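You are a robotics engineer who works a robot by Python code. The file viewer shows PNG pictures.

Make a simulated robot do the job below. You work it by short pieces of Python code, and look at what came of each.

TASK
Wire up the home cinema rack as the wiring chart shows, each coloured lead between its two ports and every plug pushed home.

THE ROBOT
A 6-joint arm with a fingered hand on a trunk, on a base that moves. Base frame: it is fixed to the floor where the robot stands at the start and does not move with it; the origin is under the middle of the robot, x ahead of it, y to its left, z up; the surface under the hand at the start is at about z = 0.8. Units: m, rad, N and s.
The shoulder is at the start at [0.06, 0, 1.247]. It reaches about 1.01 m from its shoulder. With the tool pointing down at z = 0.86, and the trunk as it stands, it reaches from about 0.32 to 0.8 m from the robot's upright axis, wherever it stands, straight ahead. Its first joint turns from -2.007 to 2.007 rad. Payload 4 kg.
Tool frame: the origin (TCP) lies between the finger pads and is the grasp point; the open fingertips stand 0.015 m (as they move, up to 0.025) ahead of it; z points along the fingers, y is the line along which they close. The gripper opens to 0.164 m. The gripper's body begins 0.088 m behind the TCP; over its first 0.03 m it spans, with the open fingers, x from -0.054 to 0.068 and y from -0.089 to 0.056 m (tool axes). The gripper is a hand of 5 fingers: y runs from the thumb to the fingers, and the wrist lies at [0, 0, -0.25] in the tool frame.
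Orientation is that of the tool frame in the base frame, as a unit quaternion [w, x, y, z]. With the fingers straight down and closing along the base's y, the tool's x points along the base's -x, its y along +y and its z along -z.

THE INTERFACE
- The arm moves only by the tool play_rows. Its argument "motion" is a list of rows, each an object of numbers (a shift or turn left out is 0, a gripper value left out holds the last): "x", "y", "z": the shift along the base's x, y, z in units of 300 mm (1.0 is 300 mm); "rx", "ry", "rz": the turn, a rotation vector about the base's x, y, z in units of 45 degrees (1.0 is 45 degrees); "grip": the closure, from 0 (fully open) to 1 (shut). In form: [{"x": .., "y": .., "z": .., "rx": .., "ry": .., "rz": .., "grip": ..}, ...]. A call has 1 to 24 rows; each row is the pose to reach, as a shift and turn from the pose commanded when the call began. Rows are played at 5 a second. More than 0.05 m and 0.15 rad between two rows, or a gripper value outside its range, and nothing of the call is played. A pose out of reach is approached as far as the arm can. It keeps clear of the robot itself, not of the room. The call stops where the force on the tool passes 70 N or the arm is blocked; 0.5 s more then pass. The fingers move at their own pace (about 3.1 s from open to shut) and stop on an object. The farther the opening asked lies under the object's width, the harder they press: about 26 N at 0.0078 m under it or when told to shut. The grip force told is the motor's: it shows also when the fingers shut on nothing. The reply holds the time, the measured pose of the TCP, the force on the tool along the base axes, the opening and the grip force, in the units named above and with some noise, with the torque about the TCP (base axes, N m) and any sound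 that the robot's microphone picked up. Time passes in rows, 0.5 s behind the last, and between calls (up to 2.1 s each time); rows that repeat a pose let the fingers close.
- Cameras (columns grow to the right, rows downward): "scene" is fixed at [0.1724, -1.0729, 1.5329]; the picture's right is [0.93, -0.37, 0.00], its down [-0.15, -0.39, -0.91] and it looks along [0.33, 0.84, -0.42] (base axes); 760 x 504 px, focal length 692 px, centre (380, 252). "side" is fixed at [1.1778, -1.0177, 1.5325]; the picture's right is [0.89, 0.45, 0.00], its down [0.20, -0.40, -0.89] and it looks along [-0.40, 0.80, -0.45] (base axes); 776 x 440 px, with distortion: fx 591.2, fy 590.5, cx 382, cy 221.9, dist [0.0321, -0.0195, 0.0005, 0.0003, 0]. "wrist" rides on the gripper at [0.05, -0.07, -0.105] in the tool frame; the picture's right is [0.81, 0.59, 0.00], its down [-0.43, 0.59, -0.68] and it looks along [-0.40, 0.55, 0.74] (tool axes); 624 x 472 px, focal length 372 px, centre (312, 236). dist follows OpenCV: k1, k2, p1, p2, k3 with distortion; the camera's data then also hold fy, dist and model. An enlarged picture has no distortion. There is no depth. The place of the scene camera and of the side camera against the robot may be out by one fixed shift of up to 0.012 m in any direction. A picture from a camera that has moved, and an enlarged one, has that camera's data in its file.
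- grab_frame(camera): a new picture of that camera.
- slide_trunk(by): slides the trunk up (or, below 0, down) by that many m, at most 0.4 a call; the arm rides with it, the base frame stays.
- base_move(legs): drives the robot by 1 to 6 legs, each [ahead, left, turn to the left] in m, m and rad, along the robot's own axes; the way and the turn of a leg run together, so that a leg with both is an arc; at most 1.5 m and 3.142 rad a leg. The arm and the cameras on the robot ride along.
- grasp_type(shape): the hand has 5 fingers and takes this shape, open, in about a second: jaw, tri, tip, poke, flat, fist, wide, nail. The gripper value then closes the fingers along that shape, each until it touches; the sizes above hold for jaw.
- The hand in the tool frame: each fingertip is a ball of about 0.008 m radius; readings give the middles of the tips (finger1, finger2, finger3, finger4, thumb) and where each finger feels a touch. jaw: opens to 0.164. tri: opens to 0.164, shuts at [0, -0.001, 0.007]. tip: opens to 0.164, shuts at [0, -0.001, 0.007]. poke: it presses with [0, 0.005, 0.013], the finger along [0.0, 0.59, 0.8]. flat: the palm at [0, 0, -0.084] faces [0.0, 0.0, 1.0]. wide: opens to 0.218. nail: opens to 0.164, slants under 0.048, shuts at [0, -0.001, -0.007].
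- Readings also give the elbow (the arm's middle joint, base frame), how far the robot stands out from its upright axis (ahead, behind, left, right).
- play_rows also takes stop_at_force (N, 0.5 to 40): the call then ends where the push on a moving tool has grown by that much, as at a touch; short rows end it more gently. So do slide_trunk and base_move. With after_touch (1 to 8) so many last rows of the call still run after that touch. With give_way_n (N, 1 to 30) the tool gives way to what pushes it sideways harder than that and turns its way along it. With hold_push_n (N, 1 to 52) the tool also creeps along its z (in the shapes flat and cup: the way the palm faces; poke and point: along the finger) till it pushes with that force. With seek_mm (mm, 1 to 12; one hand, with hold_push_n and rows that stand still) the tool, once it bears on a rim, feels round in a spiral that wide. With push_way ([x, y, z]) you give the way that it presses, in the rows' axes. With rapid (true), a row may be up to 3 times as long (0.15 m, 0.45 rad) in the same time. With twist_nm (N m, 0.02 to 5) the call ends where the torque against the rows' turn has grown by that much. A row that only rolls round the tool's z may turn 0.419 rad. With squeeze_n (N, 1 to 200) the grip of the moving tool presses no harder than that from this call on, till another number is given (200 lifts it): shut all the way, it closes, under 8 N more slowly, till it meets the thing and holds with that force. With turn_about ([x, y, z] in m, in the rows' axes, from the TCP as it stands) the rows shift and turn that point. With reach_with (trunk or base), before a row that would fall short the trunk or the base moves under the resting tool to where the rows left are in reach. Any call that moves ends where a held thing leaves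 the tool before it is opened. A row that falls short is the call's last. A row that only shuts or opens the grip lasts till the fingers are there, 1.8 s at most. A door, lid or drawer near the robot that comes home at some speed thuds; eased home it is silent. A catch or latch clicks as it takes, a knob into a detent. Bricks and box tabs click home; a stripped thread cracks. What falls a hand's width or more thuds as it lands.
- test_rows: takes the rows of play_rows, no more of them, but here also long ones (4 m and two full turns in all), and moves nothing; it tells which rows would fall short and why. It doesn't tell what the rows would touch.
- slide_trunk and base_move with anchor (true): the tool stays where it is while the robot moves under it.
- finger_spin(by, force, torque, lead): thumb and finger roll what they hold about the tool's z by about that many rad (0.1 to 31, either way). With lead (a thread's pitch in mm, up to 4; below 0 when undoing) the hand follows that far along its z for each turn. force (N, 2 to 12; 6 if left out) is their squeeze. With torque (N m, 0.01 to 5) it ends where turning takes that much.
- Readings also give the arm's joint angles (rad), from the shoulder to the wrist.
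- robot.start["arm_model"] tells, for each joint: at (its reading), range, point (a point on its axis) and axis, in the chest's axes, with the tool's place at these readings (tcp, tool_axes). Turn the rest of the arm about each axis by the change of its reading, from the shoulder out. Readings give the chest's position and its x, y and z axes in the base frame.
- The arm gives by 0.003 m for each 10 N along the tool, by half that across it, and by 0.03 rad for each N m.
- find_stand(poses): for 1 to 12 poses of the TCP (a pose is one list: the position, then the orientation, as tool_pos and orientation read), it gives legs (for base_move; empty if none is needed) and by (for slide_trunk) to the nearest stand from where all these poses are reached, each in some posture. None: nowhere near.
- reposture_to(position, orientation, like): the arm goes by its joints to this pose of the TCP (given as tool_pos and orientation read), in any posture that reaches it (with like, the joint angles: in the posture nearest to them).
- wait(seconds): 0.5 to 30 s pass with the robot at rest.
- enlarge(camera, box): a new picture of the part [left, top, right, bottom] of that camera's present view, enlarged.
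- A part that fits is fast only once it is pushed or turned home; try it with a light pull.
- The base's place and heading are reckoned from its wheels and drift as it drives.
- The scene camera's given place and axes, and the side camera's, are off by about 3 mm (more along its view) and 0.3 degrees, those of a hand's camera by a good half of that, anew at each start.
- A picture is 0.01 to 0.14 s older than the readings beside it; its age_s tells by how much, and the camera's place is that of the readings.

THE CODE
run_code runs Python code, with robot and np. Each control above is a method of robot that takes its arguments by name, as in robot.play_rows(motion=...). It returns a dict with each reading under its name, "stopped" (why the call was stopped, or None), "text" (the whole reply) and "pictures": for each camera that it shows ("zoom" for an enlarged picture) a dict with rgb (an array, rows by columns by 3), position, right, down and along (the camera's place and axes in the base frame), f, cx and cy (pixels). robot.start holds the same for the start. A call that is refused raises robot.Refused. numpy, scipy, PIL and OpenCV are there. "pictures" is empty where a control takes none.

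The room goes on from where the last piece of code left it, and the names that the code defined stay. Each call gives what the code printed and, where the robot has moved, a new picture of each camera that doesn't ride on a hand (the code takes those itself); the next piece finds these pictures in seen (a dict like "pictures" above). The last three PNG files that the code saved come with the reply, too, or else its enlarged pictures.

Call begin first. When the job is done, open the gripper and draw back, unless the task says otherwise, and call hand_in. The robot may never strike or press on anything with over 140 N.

Request:
begin()

```text
The code runs in /workdir/runs/start0.
time: 0.0
tool_pos: [0.3554, 0.3217, 1.1541]
orientation: [0.0, 0.001, 1.0, -0.001]
force: [-0.7, 0.3, -0.4]
moment: [-0.01, 0.0, -0.03]
opening: 0.164
grip_force: 0.1
shape: jaw
fingertips: [[0.0847, -0.028, 0.007], [0.0527, 0.0728, 0.0068], [-0.053, 0.0726, 0.0073], [-0.085, -0.028, 0.0069], [-0.0003, -0.0894, 0.0071]]
joint angles: [-0.826, 0.103, 0.0, 2.049, 0.0, 0.99, -0.745]
elbow: [0.1106, 0.0524, 1.594]
trunk travel left (down, up): [-0.775, 0.215]
robot x, y, heading: [0.0003, -0.0001, 0.005]
stands out: [0.452, 0.308, 0.406, 0.308]
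chest position: [0.0004, 0.0027, 1.2468]
chest axes: [[1.0, 0.0, -0.0006], [0.0, 1.0, -0.0018], [0.0006, 0.0018, 1.0]]
at 0 s; pictures: scene, side
```

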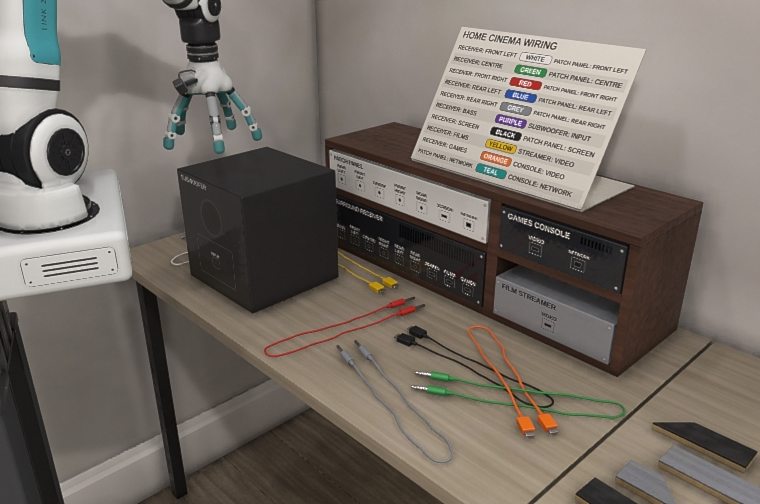

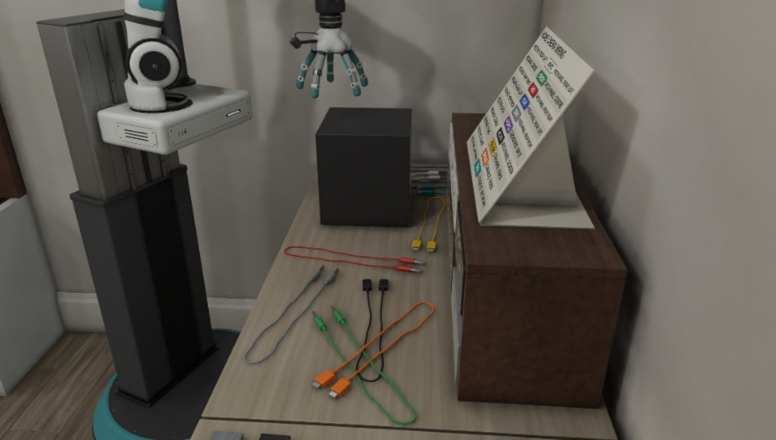

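```python
from PIL import Image
import json
print(robot.start.keys())
print(robot.start['arm_model'])
def save(p,name): Image.fromarray(p['rgb']).save(name)
r=robot.enlarge(camera='scene',box=[400,15,660,215]); save(r['pictures']['zoom'],'a.png'); print(r['text'], r['pictures']['zoom']['rgb'].shape)
r=robot.enlarge(camera='scene',box=[320,135,500,315]); save(r['pictures']['zoom'],'b.png')
r=robot.grab_frame(camera='wrist'); save(r['pictures']['wrist'],'c.png'); print({k:v for k,v in r['pictures']['wrist'].items() if k!='rgb'})
```

```text
dict_keys(['stopped', 'text', 'time', 'tool_pos', 'orientation', 'force', 'moment', 'opening', 'grip_force', 'shape', 'fingertips', 'joint angles', 'elbow', 'trunk travel left (down, up)', 'robot x, y, heading', 'stands out', 'chest position', 'chest axes', 'pictures', 'arm_model'])
{'at': [-0.82537, 0.10297, 0.0, 2.04867, 0.00052, 0.98943, -0.74578], 'range': [[-1.95477, 1.95477], [-0.31416, 2.70526], [0.0, 0.0], [0.03491, 2.56563], [-2.86234, 2.86234], [-1.41372, 1.41372], [-3.00197, 3.00197]], 'point': [[0.0594, -0.0021, -0.0996], [0.0593, -0.0023, 0.0004], [0.0666, 0.0055, 0.1056], [0.11, 0.0522, 0.3474], [0.1979, 0.1475, 0.3092], [0.3539, 0.3166, 0.1588], [0.3539, 0.3168, 0.0888]], 'axis': [[0.0006, 0.0018, -1.0], [-0.7347, 0.6783, 0.0008], [0.0, 0.0, 0.0], [-0.7347, 0.6783, 0.0008], [0.5675, 0.6153, -0.5472], [-0.7345, 0.6786, 0.0013], [0.0006, 0.0026, -1.0]], 'slides': [False, False, False, False, False, False, False], 'tcp': [0.354, 0.3172, -0.0912], 'tool_axes': [[-1.0, 0.0, -0.0006], [0.0, 1.0, 0.0026], [0.0006, 0.0026, -1.0]]}
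2.52 times; it has an f, cx and cy of its own (504, 760, 3)
{'position': array([0.3051, 0.2524, 1.2589]), 'right': array([-8.097e-01,  5.868e-01, -6.000e-04]), 'down': array([0.432 , 0.5968, 0.6763]), 'along': array([ 0.3973,  0.5473, -0.7367]), 'f': 371.8, 'cx': 312.0, 'cy': 236.0, 'age_s': 0.053}
at 0 s; pictures: a.png, b.png, c.png
```

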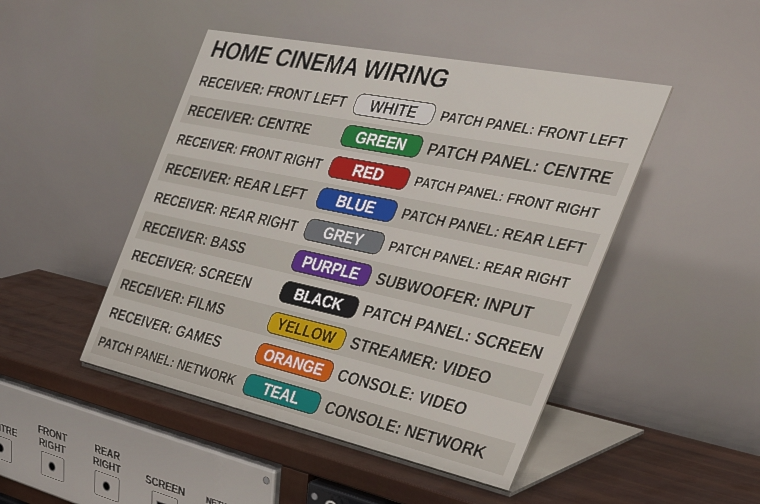

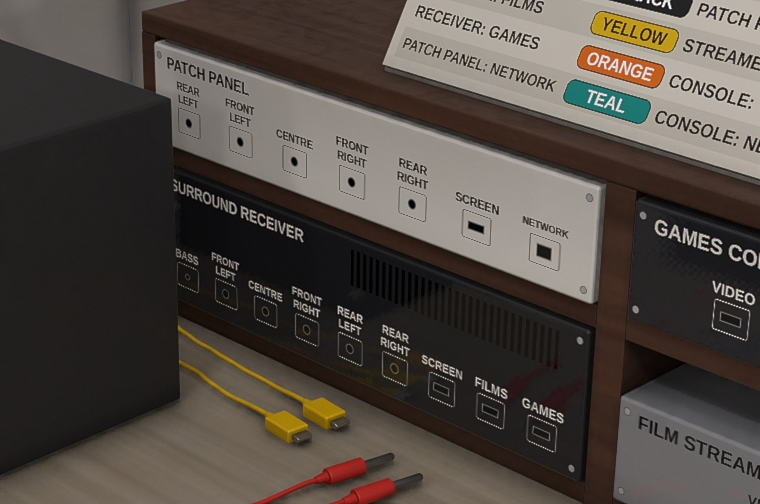

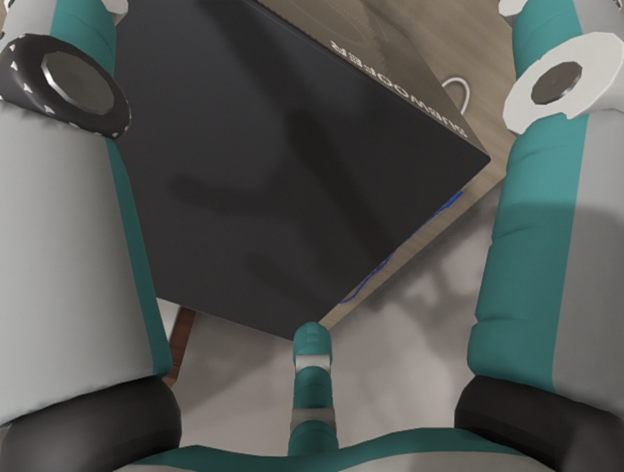

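```python
r=robot.enlarge(camera='side',box=[380,140,480,280]); save(r['pictures']['zoom'],'a.png')
r=robot.enlarge(camera='scene',box=[480,190,660,380]); save(r['pictures']['zoom'],'b.png')
r=robot.enlarge(camera='scene',box=[250,270,640,480]); save(r['pictures']['zoom'],'c.png')
print({k:v for k,v in robot.start['pictures']['side'].items() if k!='rgb'})
print({k:v for k,v in robot.start['pictures']['scene'].items() if k!='rgb'})
print({k:v for k,v in r['pictures']['zoom'].items() if k!='rgb'})
print(r.keys())
print([m for m in dir(robot) if not m.startswith('_')])
```

```text
{'position': array([ 1.1778, -1.0177,  1.5325]), 'right': array([0.8948, 0.4464, 0.    ]), 'down': array([ 0.2016, -0.404 , -0.8923]), 'along': array([-0.3983,  0.7984, -0.4515]), 'f': 591.2, 'cx': 382.0, 'cy': 221.9, 'fy': 590.5, 'dist': array([ 0.0321, -0.0195,  0.0005,  0.0003,  0.    ]), 'model': 'radial', 'age_s': 0.02}
{'position': array([ 0.1724, -1.0729,  1.5329]), 'right': array([ 0.93  , -0.3675,  0.    ]), 'down': array([-0.1536, -0.3888, -0.9084]), 'along': array([ 0.3339,  0.8449, -0.418 ]), 'f': 692.4, 'cx': 380.0, 'cy': 252.0, 'age_s': 0.032}
{'position': array([ 0.1724, -1.0729,  1.5329]), 'right': array([ 0.93  , -0.3675,  0.    ]), 'down': array([-0.1536, -0.3888, -0.9084]), 'along': array([ 0.3339,  0.8449, -0.418 ]), 'f': 1349.2, 'cx': 253.3, 'cy': 12.9, 'age_s': 0.032}
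dict_keys(['stopped', 'text', '1.95 times; it has an f, cx and cy of its own', 'pictures'])
['Refused', 'start']
at 0 s; pictures: a.png, b.png, c.png
```

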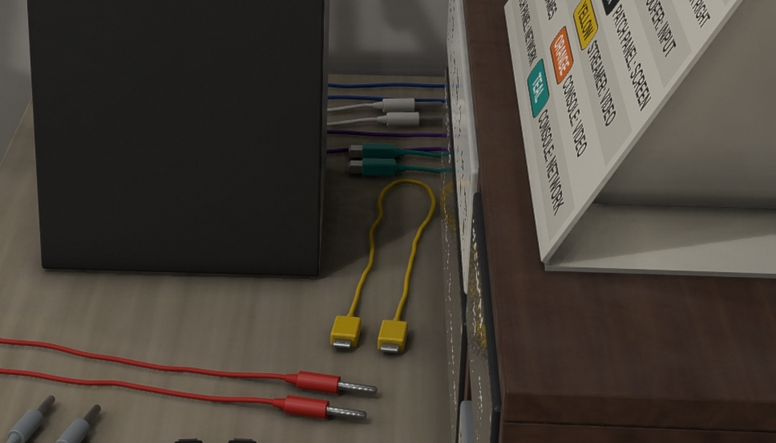

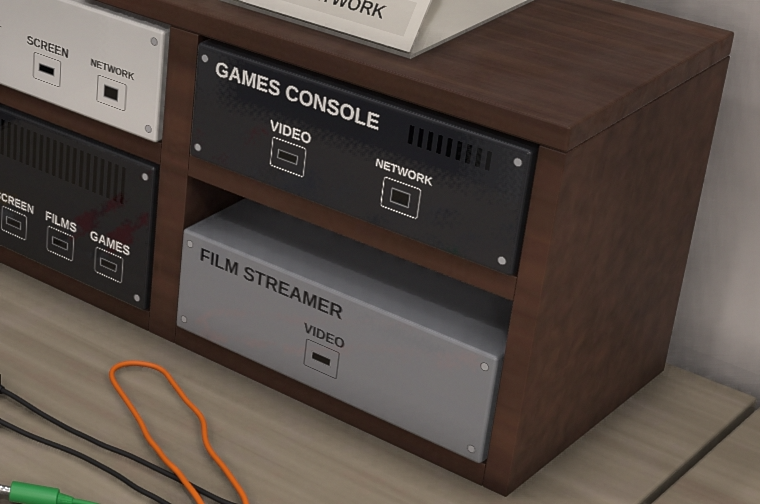

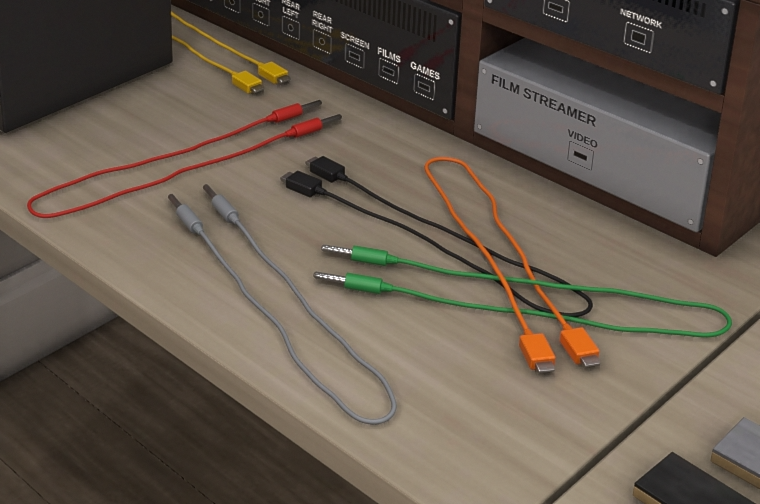

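```python
lib = r'''
import numpy as np, cv2, time, json, pickle
from PIL import Image, ImageDraw
from scipy.spatial.transform import Rotation as Rot
np.set_printoptions(precision=4, suppress=True, linewidth=160)
def save(p,name,scale=1):
    a = p['rgb'] if isinstance(p,dict) else p
    im=Image.fromarray(np.asarray(a).astype(np.uint8))
    if scale!=1: im=im.resize((int(im.width*scale),int(im.height*scale)),Image.LANCZOS)
    im.save(name)
def ray(p,u,v):
    fx=p['f']; fy=p.get('fy',fx)
    if 'dist' in p and p['dist'] is not None:
        K=np.array([[fx,0,p['cx']],[0,fy,p['cy']],[0,0,1.]])
        x,y=cv2.undistortPoints(np.array([[[u,v]]],float),K,np.array(p['dist'],float))[0,0]
    else: x,y=(u-p['cx'])/fx,(v-p['cy'])/fy
    d=x*np.array(p['right'])+y*np.array(p['down'])+np.array(p['along'])
    return np.array(p['position'],float), d/np.linalg.norm(d)
def proj(p,X):
    d=np.array(X,float)-p['position']
    x,y,z=d@p['right'],d@p['down'],d@p['along']
    x=x/z;y=y/z
    if 'dist' in p and p['dist'] is not None:
        k1,k2,p1,p2,k3=p['dist']; r2=x*x+y*y; s=1+k1*r2+k2*r2**2+k3*r2**3
        x,y=x*s+2*p1*x*y+p2*(r2+2*x*x), y*s+p1*(r2+2*y*y)+2*p2*x*y
    return np.stack([x*p['f']+p['cx'],y*p.get('fy',p['f'])+p['cy']],-1)
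def tri(*obs):
    A=np.zeros((3,3));b=np.zeros(3);rs=[]
    for p,u,v in obs:
        o,d=ray(p,u,v); M=np.eye(3)-np.outer(d,d);A+=M;b+=M@o;rs.append((o,M))
    X=np.linalg.solve(A,b)
    return X,[round(float(np.linalg.norm(M@(X-o))),4) for o,M in rs]
def onplane(p,u,v,n,c):
    o,d=ray(p,u,v);n=np.array(n,float)
    return o+d*(c-n@o)/(n@d)
def onz(p,u,v,z): return onplane(p,u,v,[0,0,1],z)
def q2R(q): return Rot.from_quat([q[1],q[2],q[3],q[0]]).as_matrix()
def R2q(R):
    q=Rot.from_matrix(R).as_quat(); return [float(q[3]),float(q[0]),float(q[1]),float(q[2])]
'''
open('lib.py','w').write(lib); exec(lib)
S=robot.start['pictures']['scene']; D=robot.start['pictures']['side']
for n,a,b in [('rack bfr',(617,375),(457,401)),('rack top fr',(633,223),(467,266)),('rack top br',(703,201),(627,268)),('rack top fl',(325,139),(452,113)),('sub bfr',(251,312),(320,224)),('sub tfr',(242,199),(316,133)),('sub tbr',(334,170),(411,136)),('sub tfl',(177,168),(329,108)),('sub tbl',(266,147),(412,109)),('red tip',(415,297),(427,263)),('grey tip',(337,346),(322,266)),('orange',(526,427),(323,380))]:
    print(n,tri((S,*a),(D,*b)))
```

```text
rack bfr (array([ 0.95  , -0.2697,  0.8069]), [0.0075, 0.0075])
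rack top fr (array([ 0.9469, -0.2572,  1.0834]), [0.0206, 0.0206])
rack top br (array([ 1.1654, -0.1808,  1.0806]), [0.0055, 0.0055])
rack top fl (array([0.6454, 0.479 , 1.0773]), [0.0087, 0.0087])
sub bfr (array([0.3858, 0.195 , 0.8073]), [0.0084, 0.0084])
sub tfr (array([0.3872, 0.1947, 1.0621]), [0.0045, 0.0045])
sub tbr (array([0.6066, 0.2927, 1.0613]), [0.008, 0.008])
sub tfl (array([0.292 , 0.4167, 1.0637]), [0.0102, 0.0102])
sub tbl (array([0.5097, 0.5171, 1.0616]), [0.0089, 0.0089])
red tip (array([0.7294, 0.1257, 0.8108]), [0.0071, 0.0071])
grey tip (array([0.511 , 0.0028, 0.8098]), [0.0071, 0.0071])
orange (array([ 0.7197, -0.3315,  0.8079]), [0.0054, 0.0054])
at 0 s; pictures: none, as the robot has not moved
```

```python
ims=[]
for sh in ['tri','tip','nail']:
    r=robot.grasp_type(shape=sh); print(r['text'])
    z=robot.enlarge(camera='scene',box=[130,30,300,170])['pictures']['zoom']['rgb']
    z2=robot.enlarge(camera='side',box=[260,0,410,110])['pictures']['zoom']['rgb']
    a=cv2.resize(z,(570,378)); b=cv2.resize(z2,(int(776*378/440),378))
    ims.append(np.hstack([a,b]))
    for g in [0.6,0.9,1.0]:
        r=robot.play_rows(motion=[{'grip':g}]*3); print(sh,g,r['opening'],r['fingertips'])
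        if g==0.9:
            z=robot.enlarge(camera='scene',box=[130,30,300,170])['pictures']['zoom']['rgb']
            z2=robot.enlarge(camera='side',box=[260,0,410,110])['pictures']['zoom']['rgb']
            a=cv2.resize(z,(570,378)); b=cv2.resize(z2,(int(776*378/440),378))
            w=robot.grab_frame(camera='wrist')['pictures']['wrist']['rgb']
            top=np.hstack([ims[-1],np.zeros((378,500,3),np.uint8)])
            save(np.vstack([top,np.hstack([a,b,cv2.resize(w,(500,378))])]),sh+'.png')
    robot.play_rows(motion=[{'grip':0}]*3)
print(r['text'])
```

```text
time: 0.9
tool_pos: [0.3557, 0.322, 1.1542]
orientation: [-0.001, 0.001, 1.0, -0.001]
force: [0.8, -0.6, 0.0]
moment: [0.01, 0.02, -0.01]
opening: 0.164
grip_force: 0.1
shape: tri
fingertips: [[0.1092, -0.0362, -0.0082], [0.0527, 0.0728, 0.0068], [-0.053, 0.0726, 0.0073], [-0.1099, -0.036, -0.0093], [-0.0003, -0.0894, 0.0071]]
joint angles: [-0.826, 0.105, 0.0, 2.046, 0.0, 0.991, -0.745]
elbow: [0.1106, 0.0524, 1.594]
trunk travel left (down, up): [-0.775, 0.215]
robot x, y, heading: [0.0003, -0.0001, 0.005]
stands out: [0.479, 0.308, 0.406, 0.308]
chest position: [0.0004, 0.0027, 1.2468]
chest axes: [[1.0, 0.0, -0.0006], [0.0, 1.0, -0.0018], [0.0006, 0.0018, 1.0]]
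tri 0.6 0.0647 [[0.1131, -0.0364, -0.0106], [0.0239, 0.0327, 0.0075], [-0.0236, 0.0335, 0.0066], [-0.1134, -0.0365, -0.0101], [-0.0003, -0.0412, 0.0071]]
tri 0.9 0.0156 [[0.1134, -0.0358, -0.0109], [0.0085, 0.0128, 0.0073], [-0.0093, 0.0127, 0.0064], [-0.1131, -0.036, -0.0114], [0.0001, -0.0155, 0.0052]]
tri 1.0 0.0002 [[0.1, -0.0317, -0.0019], [0.0054, 0.003, 0.0102], [-0.0059, 0.0031, 0.0099], [-0.1, -0.0319, -0.002], [0.0, -0.0041, 0.0044]]
time: 10.8
tool_pos: [0.354, 0.3218, 1.1548]
orientation: [-0.001, 0.001, 1.0, -0.001]
force: [0.4, 0.2, -0.3]
moment: [-0.01, -0.04, -0.01]
opening: 0.1635
grip_force: 0.1
shape: tip
fingertips: [[0.1125, -0.0355, -0.0102], [0.0526, 0.0719, 0.0068], [-0.053, 0.0722, 0.0071], [-0.1119, -0.0363, -0.0102], [-0.0001, -0.0898, 0.0068]]
joint angles: [-0.826, 0.099, 0.0, 2.051, 0.0, 0.991, -0.745]
elbow: [0.1104, 0.0529, 1.5935]
trunk travel left (down, up): [-0.775, 0.215]
robot x, y, heading: [0.0003, -0.0001, 0.005]
stands out: [0.48, 0.308, 0.405, 0.308]
chest position: [0.0004, 0.0027, 1.2468]
chest axes: [[1.0, 0.0, -0.0006], [0.0, 1.0, -0.0018], [0.0006, 0.0018, 1.0]]
tip 0.6 0.0654 [[0.1102, -0.0356, -0.0087], [0.0242, 0.033, 0.0058], [-0.0246, 0.0329, 0.0057], [-0.1097, -0.0357, -0.0078], [-0.0011, -0.0402, 0.0062]]
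tip 0.9 0.0161 [[0.1093, -0.0363, -0.0063], [0.01, 0.0125, 0.0072], [-0.0103, 0.0137, 0.0072], [-0.1087, -0.0361, -0.007], [0.0, -0.0152, 0.0072]]
tip 1.0 0.0 [[0.0995, -0.0319, -0.0005], [0.0056, 0.0035, 0.0101], [-0.0062, 0.0034, 0.009], [-0.0986, -0.0318, -0.0001], [0.0002, -0.0039, 0.0049]]
time: 20.2
tool_pos: [0.354, 0.3218, 1.1548]
orientation: [-0.001, 0.001, 1.0, -0.001]
force: [-1.0, 0.0, -0.6]
moment: [-0.02, 0.01, -0.02]
opening: 0.1641
grip_force: 0.0
shape: nail
fingertips: [[0.1132, -0.0372, -0.0106], [0.0536, 0.0724, 0.0068], [-0.053, 0.0725, 0.0074], [-0.1135, -0.0377, -0.0112], [0.0004, -0.09, 0.0071]]
joint angles: [-0.826, 0.099, 0.0, 2.051, 0.0, 0.991, -0.745]
elbow: [0.1104, 0.0529, 1.5935]
trunk travel left (down, up): [-0.775, 0.215]
robot x, y, heading: [0.0003, -0.0001, 0.005]
stands out: [0.48, 0.308, 0.405, 0.308]
chest position: [0.0004, 0.0027, 1.2468]
chest axes: [[1.0, 0.0, -0.0006], [0.0, 1.0, -0.0018], [0.0006, 0.0018, 1.0]]
nail 0.6 0.0667 [[0.1112, -0.0357, -0.0088], [0.0238, 0.0329, 0.0031], [-0.0227, 0.0329, 0.0032], [-0.1111, -0.0348, -0.008], [-0.0001, -0.0412, 0.0032]]
nail 0.9 0.0162 [[0.1084, -0.0351, -0.0074], [0.0096, 0.0123, -0.0078], [-0.009, 0.0131, -0.0081], [-0.1111, -0.0348, -0.008], [0.0002, -0.0156, -0.0069]]
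nail 1.0 0.0001 [[0.1, -0.0331, 0.0005], [0.006, 0.0033, -0.0071], [-0.0061, 0.0041, -0.0082], [-0.097, -0.0326, 0.0016], [0.0002, -0.0049, -0.0079]]
time: 26.9
tool_pos: [0.354, 0.3218, 1.1548]
orientation: [-0.001, 0.001, 1.0, -0.001]
force: [-0.2, -0.1, 0.3]
mean force: [0.0, 0.07, 0.02]
moment: [0.04, -0.02, -0.01]
opening: 0.0001
grip_force: 26.3
shape: nail
fingertips: [[0.1, -0.0331, 0.0005], [0.006, 0.0033, -0.0071], [-0.0061, 0.0041, -0.0082], [-0.097, -0.0326, 0.0016], [0.0002, -0.0049, -0.0079]]
joint angles: [-0.826, 0.099, 0.0, 2.051, 0.0, 0.991, -0.745]
elbow: [0.1104, 0.0529, 1.5935]
joints allow a turn about the tool's z of: [3.665, -2.269]
trunk travel left (down, up): [-0.775, 0.215]
robot x, y, heading: [0.0003, -0.0001, 0.005]
stands out: [0.464, 0.308, 0.381, 0.308]
chest position: [0.0004, 0.0027, 1.2468]
chest axes: [[1.0, 0.0, -0.0006], [0.0, 1.0, -0.0018], [0.0006, 0.0018, 1.0]]
at 29 s; pictures: scene, side, tri.png, tip.png, nail.png
```

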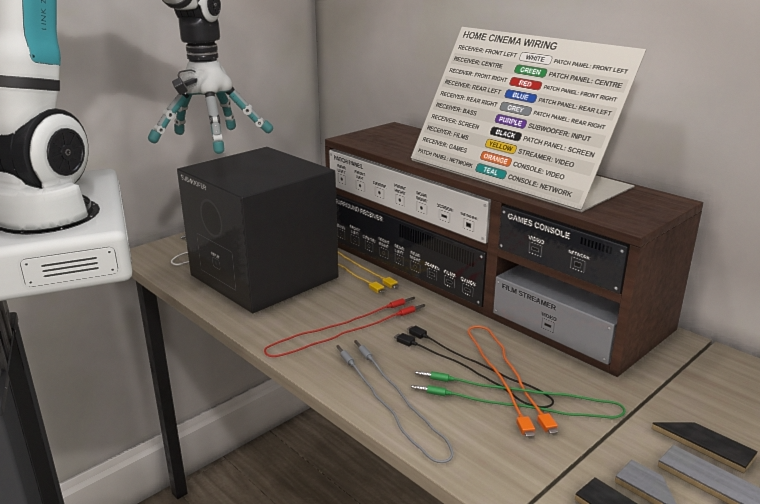

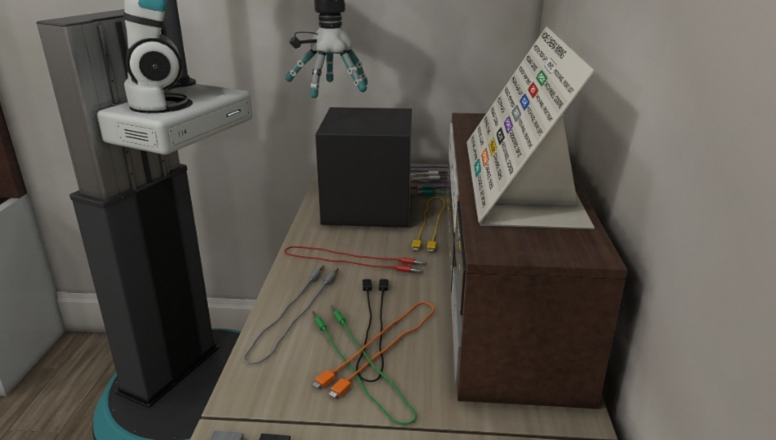

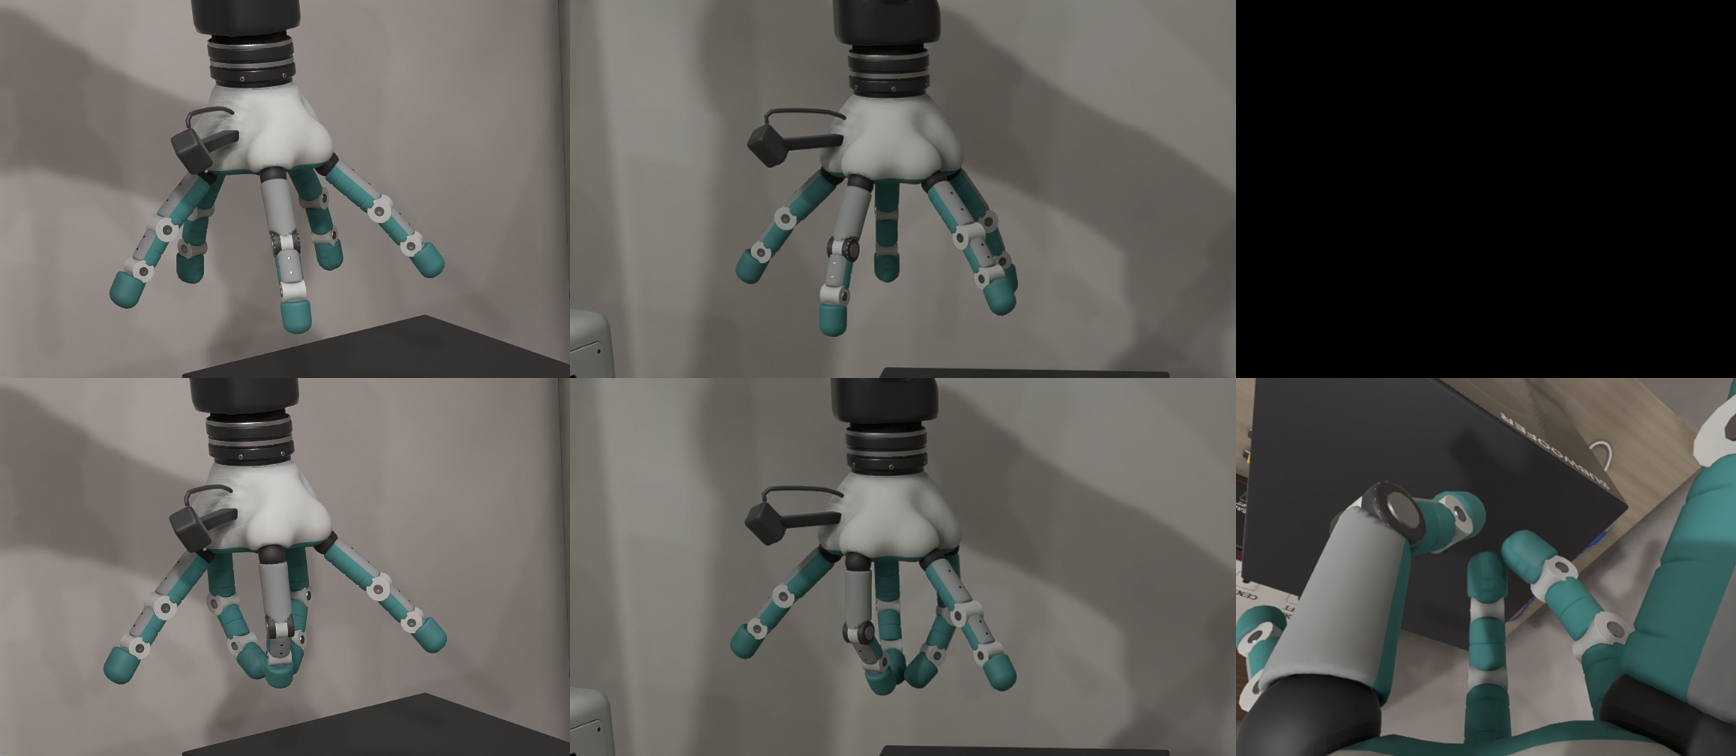

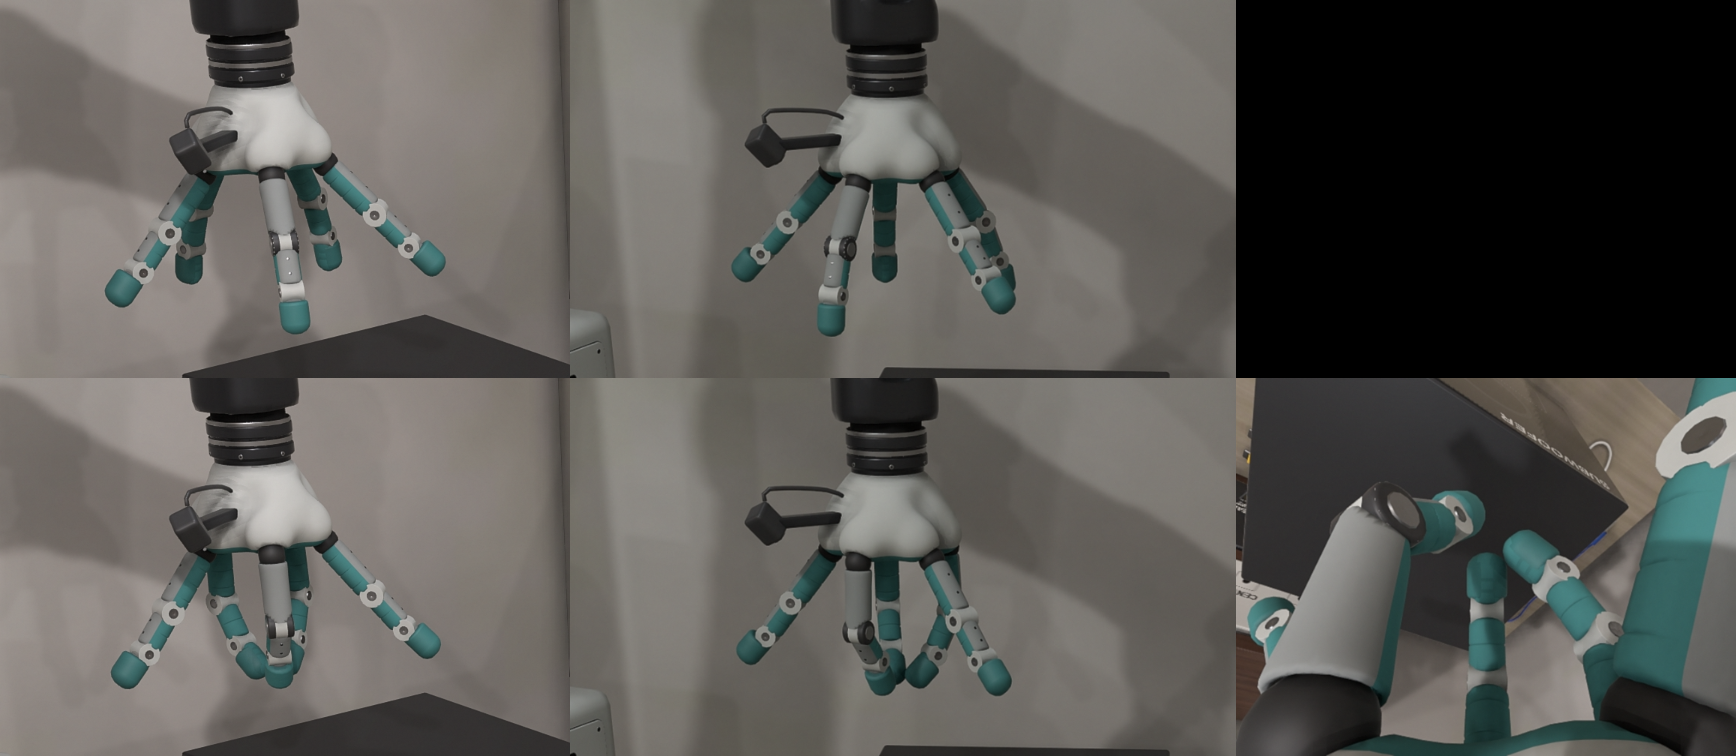

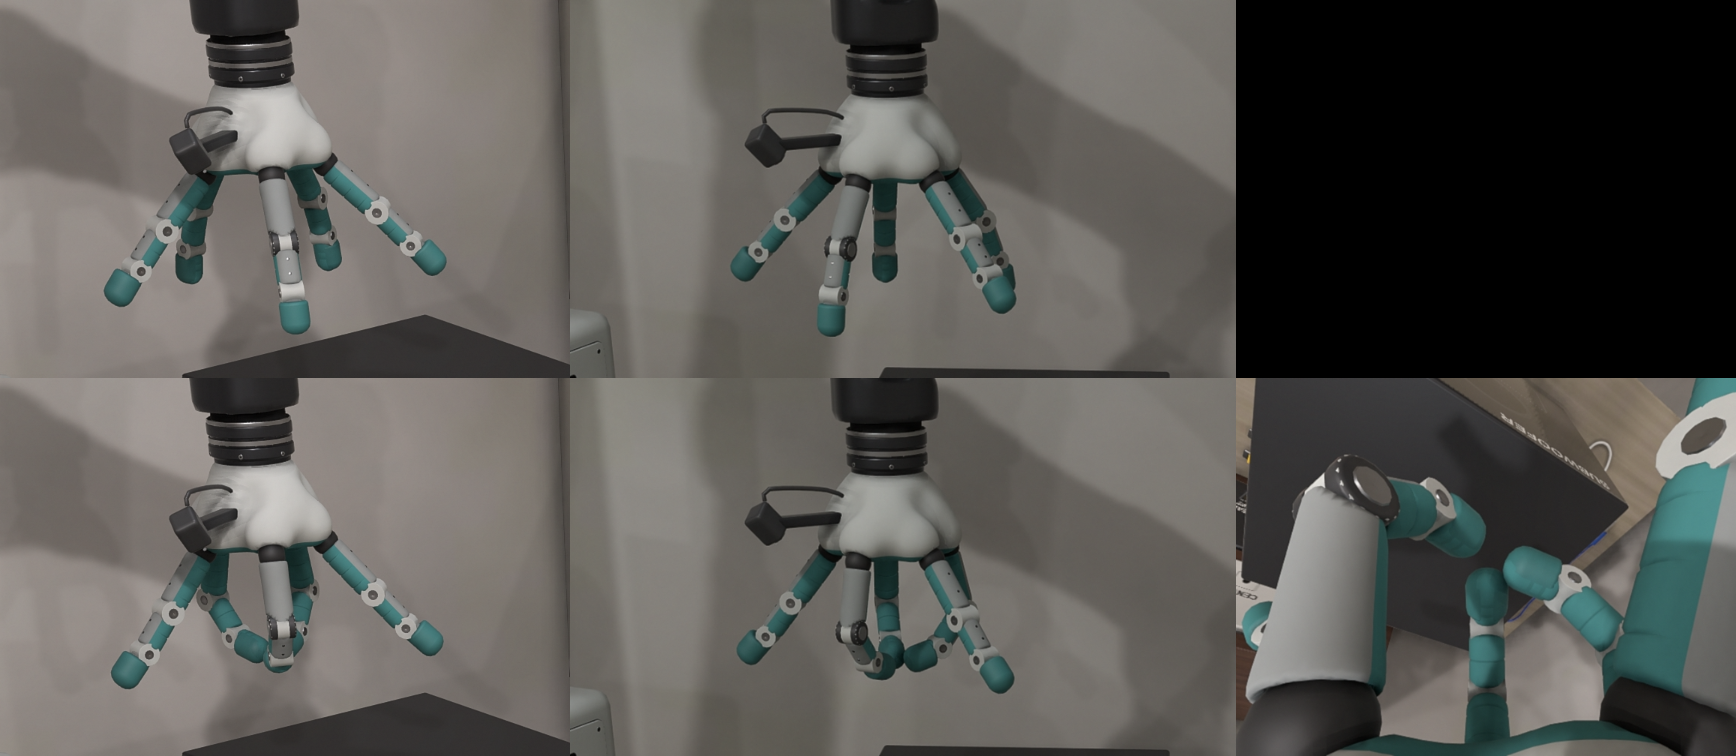

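```python
def trio():
    z=robot.enlarge(camera='scene',box=[130,30,300,170])['pictures']['zoom']['rgb']
    z2=robot.enlarge(camera='side',box=[260,0,410,110])['pictures']['zoom']['rgb']
    w=robot.grab_frame(camera='wrist')['pictures']['wrist']['rgb']
    return np.hstack([cv2.resize(z,(570,378)),cv2.resize(z2,(666,378)),cv2.resize(w,(500,378))])
ims=[]
r=robot.grasp_type(shape='jaw')
for g in [0.75,1.0]:
    r=robot.play_rows(motion=[{'grip':g}]*3); print('jaw',g,r['opening'],r['fingertips'],r['grip_force']); ims.append(trio())
save(np.vstack(ims),'a.png'); ims=[]
robot.play_rows(motion=[{'grip':0}]*3)
for sh in ['poke','fist','flat','wide']:
    r=robot.grasp_type(shape=sh); print(sh,r['opening'],r['fingertips']); ims.append(trio())
save(np.vstack(ims[:2]),'b.png');save(np.vstack(ims[2:]),'c.png')
r=robot.grasp_type(shape='jaw')
```

```text
jaw 0.75 0.0412 [[0.0272, -0.009, 0.0058], [0.0164, 0.023, 0.006], [-0.017, 0.0222, 0.0063], [-0.0259, -0.0077, 0.0052], [0.0004, -0.029, 0.0068]] 0.1
jaw 1.0 0.0 [[0.0074, -0.0025, 0.011], [0.0035, 0.0066, 0.01], [-0.0062, 0.0065, 0.0072], [-0.009, -0.0024, 0.01], [0.0013, -0.0056, 0.007]] 26.0
poke 0.0001 [[0.0242, -0.0079, -0.0274], [0.0154, 0.0194, -0.0289], [-0.0154, 0.0205, -0.0283], [-0.023, -0.0077, -0.0283], [-0.0002, 0.001, 0.0057]]
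fist 0.0001 [[0.0033, -0.0193, -0.0117], [0.005, -0.0104, -0.0099], [-0.0051, -0.0083, -0.0106], [-0.005, -0.0185, -0.0099], [-0.0001, 0.0123, -0.0221]]
flat 0.1583 [[0.0234, -0.0077, 0.015], [0.0163, 0.0163, 0.0137], [-0.0136, 0.017, 0.0137], [-0.0244, -0.0057, 0.0141], [-0.0006, 0.0254, -0.0091]]
wide 0.2018 [[0.1096, -0.0354, -0.0082], [0.0673, 0.093, -0.008], [-0.0671, 0.0921, -0.0076], [-0.109, -0.0352, -0.0081], [0.0008, -0.1084, -0.006]]
at 43 s; pictures: scene, side, a.png, b.png, c.png
```

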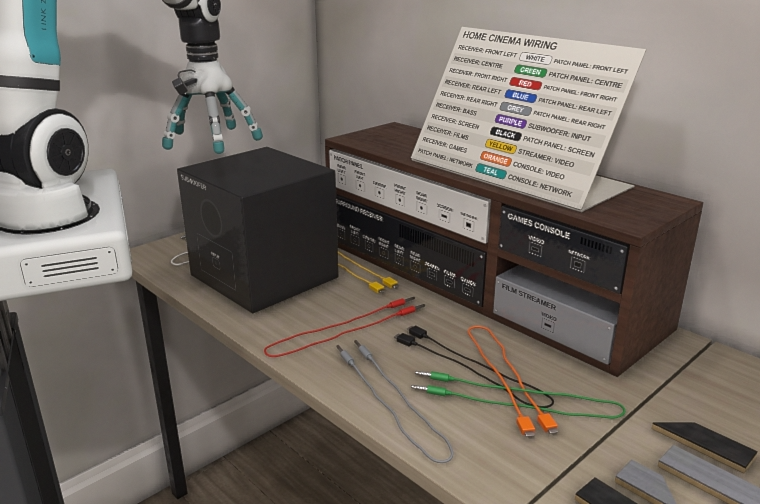

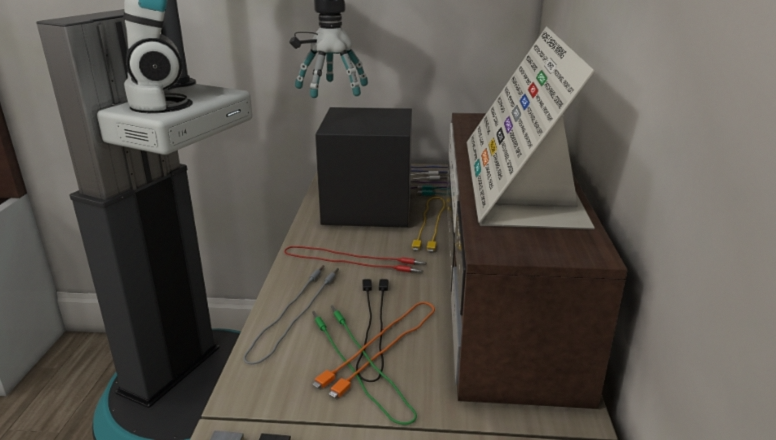

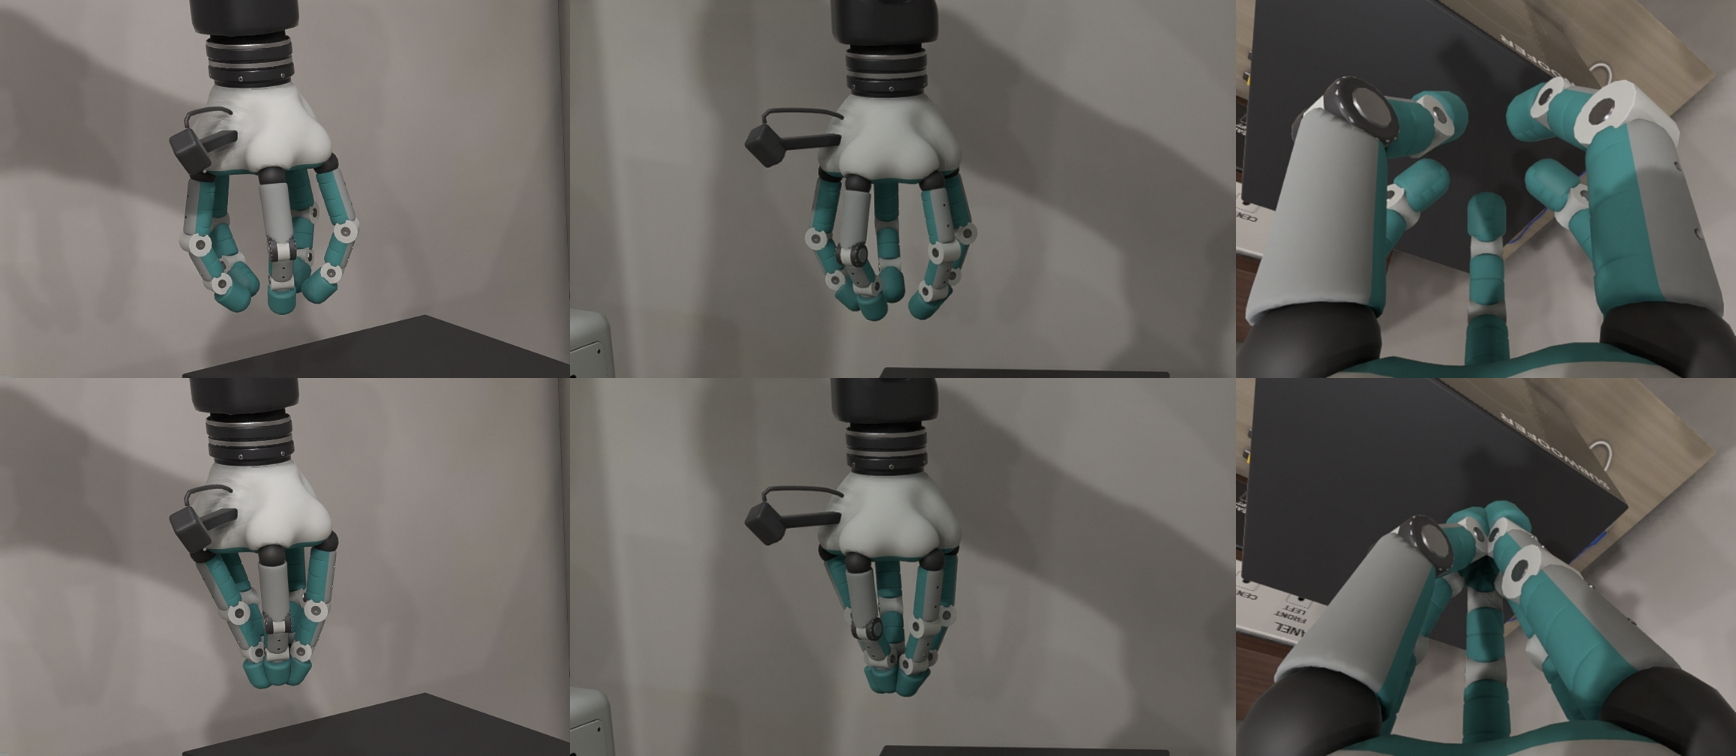

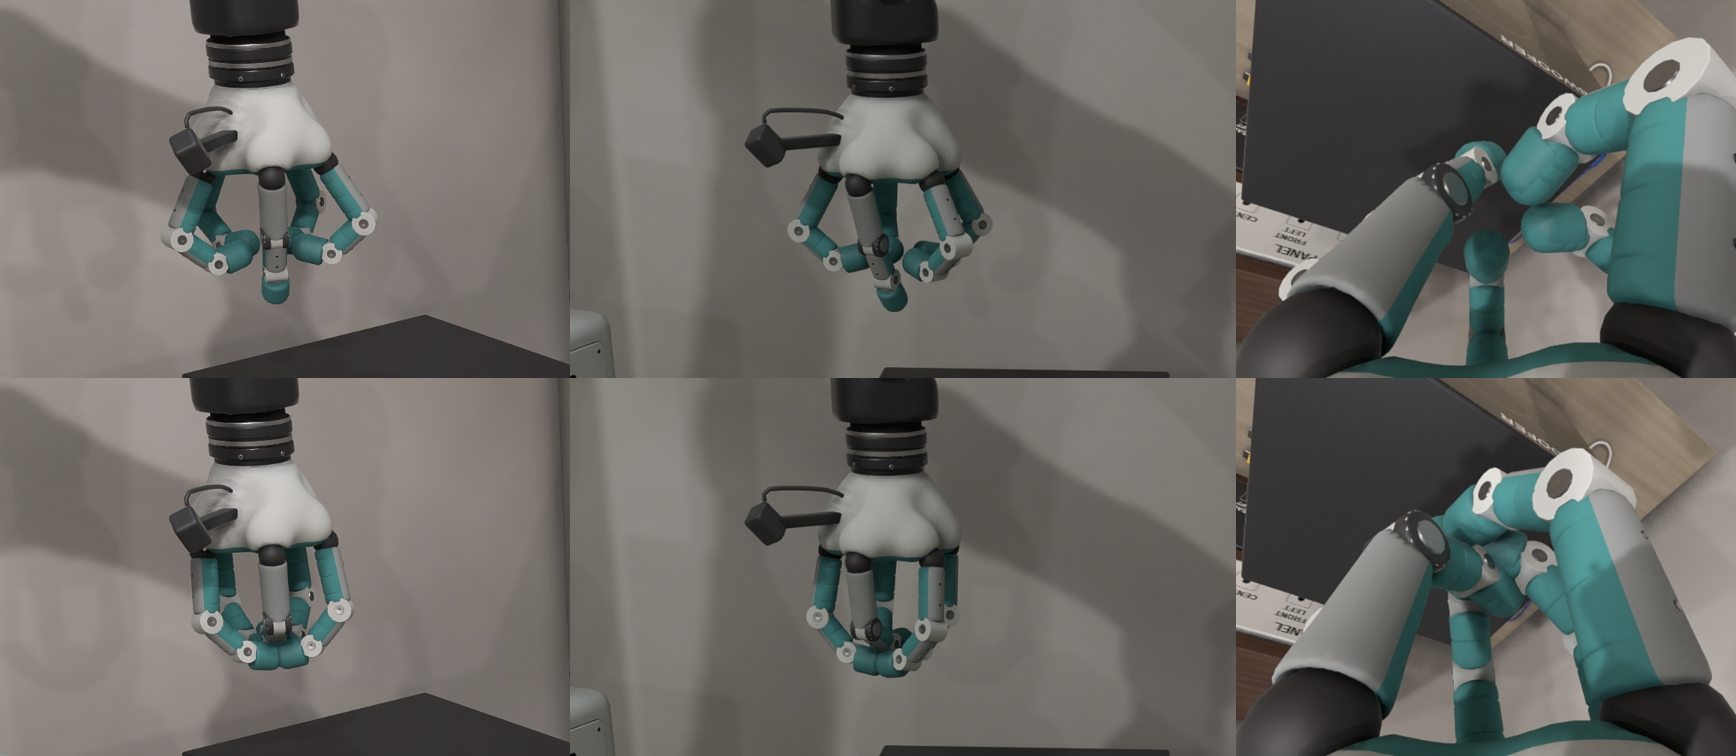

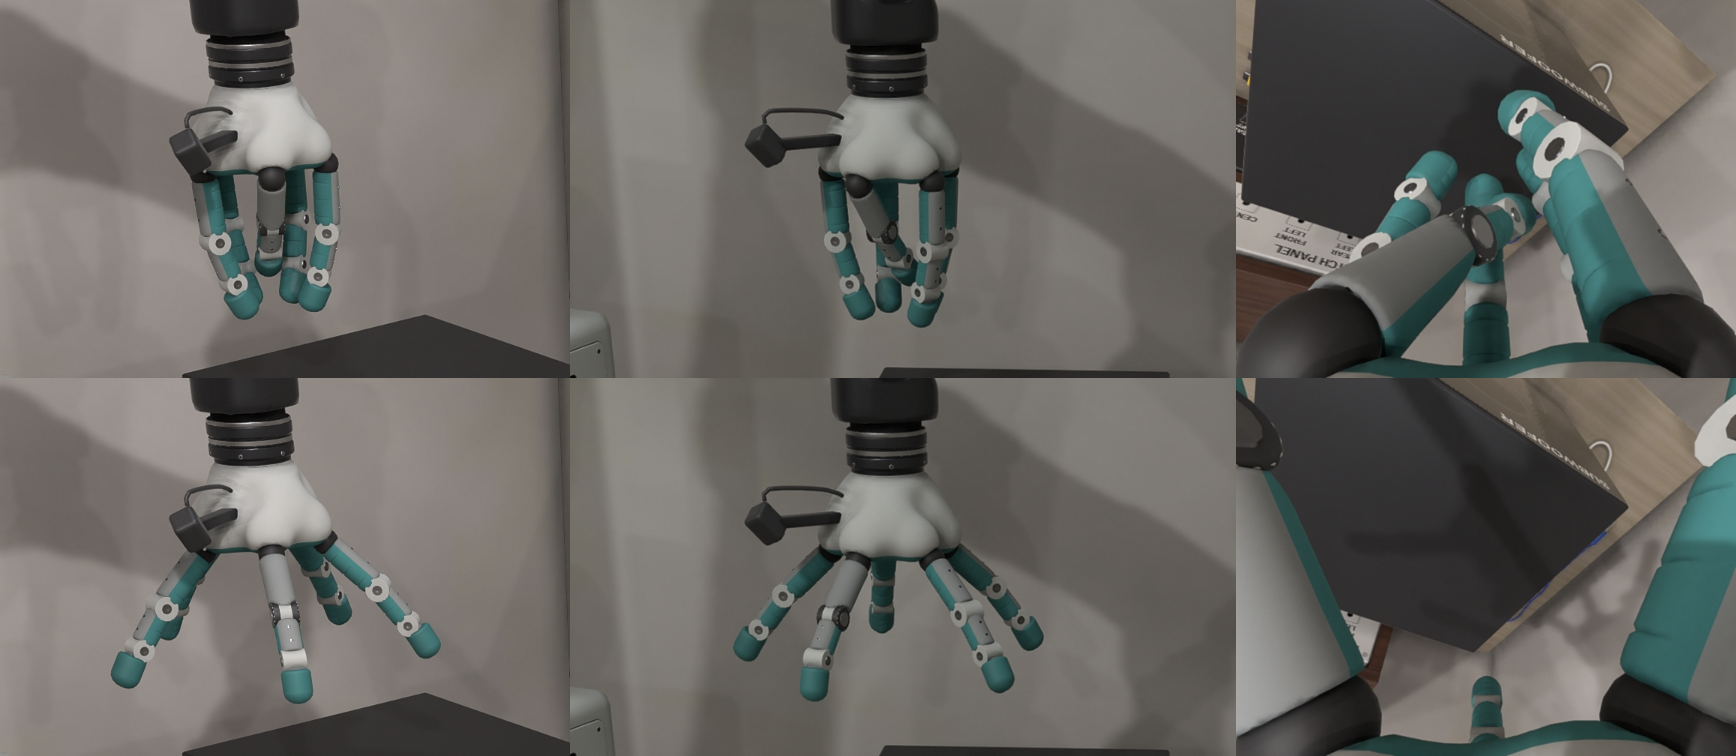

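```python
lib2 = r'''
class St: pass
st=St(); st.r=None; st.P=None; st.R=None; st.log=[]
def upd(r):
    st.r=r
    return r
def mpose(r=None):
    r=r or st.r
    return np.array(r['tool_pos'],float), q2R(r['orientation'])
def sync():
    r=upd(robot.wait(seconds=0.5)); st.P,st.R=mpose(r); return r
def mkrows(P0,R0,way,step=0.04,astep=0.12,grip=None):
    rows=[];Pa,Ra=P0,R0
    for (Pb,Rb) in way:
        rv=Rot.from_matrix(Rb@Ra.T).as_rotvec()
        n=max(1,int(np.ceil(max(np.linalg.norm(Pb-Pa)/step,np.linalg.norm(rv)/astep))))
        for i in range(1,n+1):
            rows.append((Pa+(Pb-Pa)*i/n,Rot.from_rotvec(rv*i/n).as_matrix()@Ra))
        Pa,Ra=Pb,Rb
    return rows
def torow(P,R,P0,R0,grip=None):
    d=(P-P0)/0.3; rv=Rot.from_matrix(R@R0.T).as_rotvec()/(np.pi/4)
    o=dict(x=float(d[0]),y=float(d[1]),z=float(d[2]),rx=float(rv[0]),ry=float(rv[1]),rz=float(rv[2]))
    if grip is not None: o['grip']=float(grip)
    return o
def extra(r):
    keys=['time','tool_pos','orientation','force','moment','opening','grip_force','shape','fingertips','joint angles','elbow','trunk travel','robot x','stands out','chest','mean force','joints allow']
    return [l for l in r['text'].split('\n') if l.strip() and not any(l.startswith(k) for k in keys)]
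def path(way,step=0.04,astep=0.12,grip=None,hold=0,quiet=False,**kw):
    way=[(np.array(P,float),R) for P,R in way]
    rows=mkrows(st.P,st.R,way,step,astep); rows+= [rows[-1]]*hold
    while rows:
        ch,rows=rows[:16 if len(rows)>24 or astep*len(rows)>2.9 else 24],rows[16 if len(rows)>24 or astep*len(rows)>2.9 else 24:]
        r=upd(robot.play_rows(motion=[torow(P,R,st.P,st.R,grip) for P,R in ch],**kw))
        e=extra(r)
        if e and not quiet: print('  >',e)
        Pm,Rm=mpose(r)
        if r['stopped']:
            st.P,st.R=Pm,Rm; 
            if not quiet: print('  STOPPED',r['stopped'])
            return r
        st.P,st.R=ch[-1]
        ea=np.linalg.norm(Rot.from_matrix(Rm@st.R.T).as_rotvec())
        if np.linalg.norm(Pm-st.P)>0.012 or ea>0.06:
            print('  OFF',Pm-st.P,ea); st.P,st.R=Pm,Rm; r['stopped']='off'; return r
    return r
def move(P=None,R=None,**kw):
    return path([(st.P if P is None else P, st.R if R is None else R)],**kw)
def test(way):
    rows=[torow(np.array(P,float),R,st.P,st.R) for P,R in way]
    return robot.test_rows(motion=rows)['text']
def grip(g,n=2,**kw):
    r=upd(robot.play_rows(motion=[{'grip':float(g)}]*n,**kw)); e=extra(r)
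    if e: print('  >',e)
    return r
def shape(s): return upd(robot.grasp_type(shape=s))
def wrist(): return robot.grab_frame(camera='wrist')['pictures']['wrist']
def zoom(cam,box): return robot.enlarge(camera=cam,box=[int(round(b)) for b in box])['pictures']['zoom']
CAMP=np.array([0.05,-0.07,-0.105])
YAW=np.radians(22.0)
def setyaw(y):
    global YAW,TN,TL,TR
    YAW=y; TN=np.array([np.cos(y),np.sin(y),0]); TL=np.array([-np.sin(y),np.cos(y),0]); TR=np.stack([TN,TL,[0,0,1.]],1)
setyaw(YAW)
def T(X): return TR.T@np.array(X,float)
def B(*x): return TR@np.array(x[0] if len(x)==1 else x,float)
def Rz(a): return Rot.from_rotvec([0,0,a]).as_matrix()
def Rtool(head,tilt,roll=0):
    # table frame heading (deg) of the way the fingers lean; tilt from vertical (deg); thumb on top/front at roll 0
    h=YAW+np.radians(head); t=np.radians(tilt)
    f=np.array([np.cos(h),np.sin(h),0]); up=np.array([0,0,1.])
    z=f*np.sin(t)-up*np.cos(t); y=-(f*np.cos(t)+up*np.sin(t)); x=np.cross(y,z)
    return np.stack([x,y,z],1)@Rz(np.radians(roll))
def status():
    r=st.r; P,R=mpose()
    print('T',T(P),'q',r['orientation'],'F',r['force'],'open',r['opening'],'gf',r['grip_force'],'J',r['joint angles'],'base',r['robot x, y, heading'],'trunk',r['trunk travel left (down, up)'])
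'''
open('lib2.py','w').write(lib2); exec(lib2)
sync(); status()
for n,uv in [('table FL',(131,247)),('table front',(400,437)),('table seam front',(520,504)),('seam back',(712,341)),('rack bfr',(617,375)),('rack bbr',(677,330)),('rack b mid',(492,314)),('sub bfr',(251,312)),('sub bfl',(190,276)),('sub bbr',(338,277))]:
    print(n,T(onz(S,*uv,0.805)))
for n,uv in [('table FL',(309,187)),('table front',(202,417)),('seam back',(615,437)),('rack bfr',(457,401)),('rack bbr',(603,407)),('table left',(430,164)),('sub bfr',(320,224)),('sub bbr',(410,227))]:
    print(n,T(onz(D,*uv,0.805)))
z=zoom('scene',[320,135,500,315])
for n,uv in [('bass',(188,277)),('FL',(226,294)),('C',(266,311)),('FR',(306,329)),('games',(542,434)),('pRL',(189,123)),('pFL',(240,142)),('pNet',(544,252))]:
    print(n,T(onplane(z,*uv,TN,0.772)))
```

```text
T [0.4488 0.1658 1.1548] q [-0.001, 0.001, 1.0, -0.001] F [-1.0, 0.1, 0.1] open 0.1639 gf 0.1 J [-0.826, 0.099, 0.0, 2.051, 0.0, 0.991, -0.745] base [0.0003, -0.0001, 0.005] trunk [-0.775, 0.215]
table FL [0.4082 0.5476 0.805 ]
table front [ 0.386  -0.4452  0.805 ]
table seam front [ 0.4072 -0.662   0.805 ]
seam back [ 1.0327 -0.6661  0.805 ]
rack bfr [ 0.7918 -0.5963  0.805 ]
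rack bbr [ 1.0232 -0.5997  0.805 ]
rack b mid [ 0.8039 -0.3018  0.805 ]
sub bfr [0.441 0.055 0.805]
sub bfl [0.4337 0.2959 0.805 ]
sub bbr [0.6811 0.0534 0.805 ]
table FL [0.3544 0.2687 0.805 ]
table front [ 0.3587 -0.6834  0.805 ]
seam back [ 1.0232 -0.6725  0.805 ]
rack bfr [ 0.7779 -0.6146  0.805 ]
rack bbr [ 1.0209 -0.608   0.805 ]
table left [0.7252 0.4936 0.805 ]
sub bfr [0.4314 0.0226 0.805 ]
sub bbr [0.6748 0.0241 0.805 ]
bass [0.772  0.1451 0.8589]
FL [0.772  0.0947 0.8586]
C [0.772  0.0438 0.8591]
FR [ 0.772  -0.0052  0.8586]
games [ 0.772  -0.259   0.8573]
pRL [0.772  0.1386 1.003 ]
pFL [0.772  0.0741 1.0024]
pNet [ 0.772  -0.251   1.0015]
at 43 s; pictures: scene, side, 068_zoom.png
```

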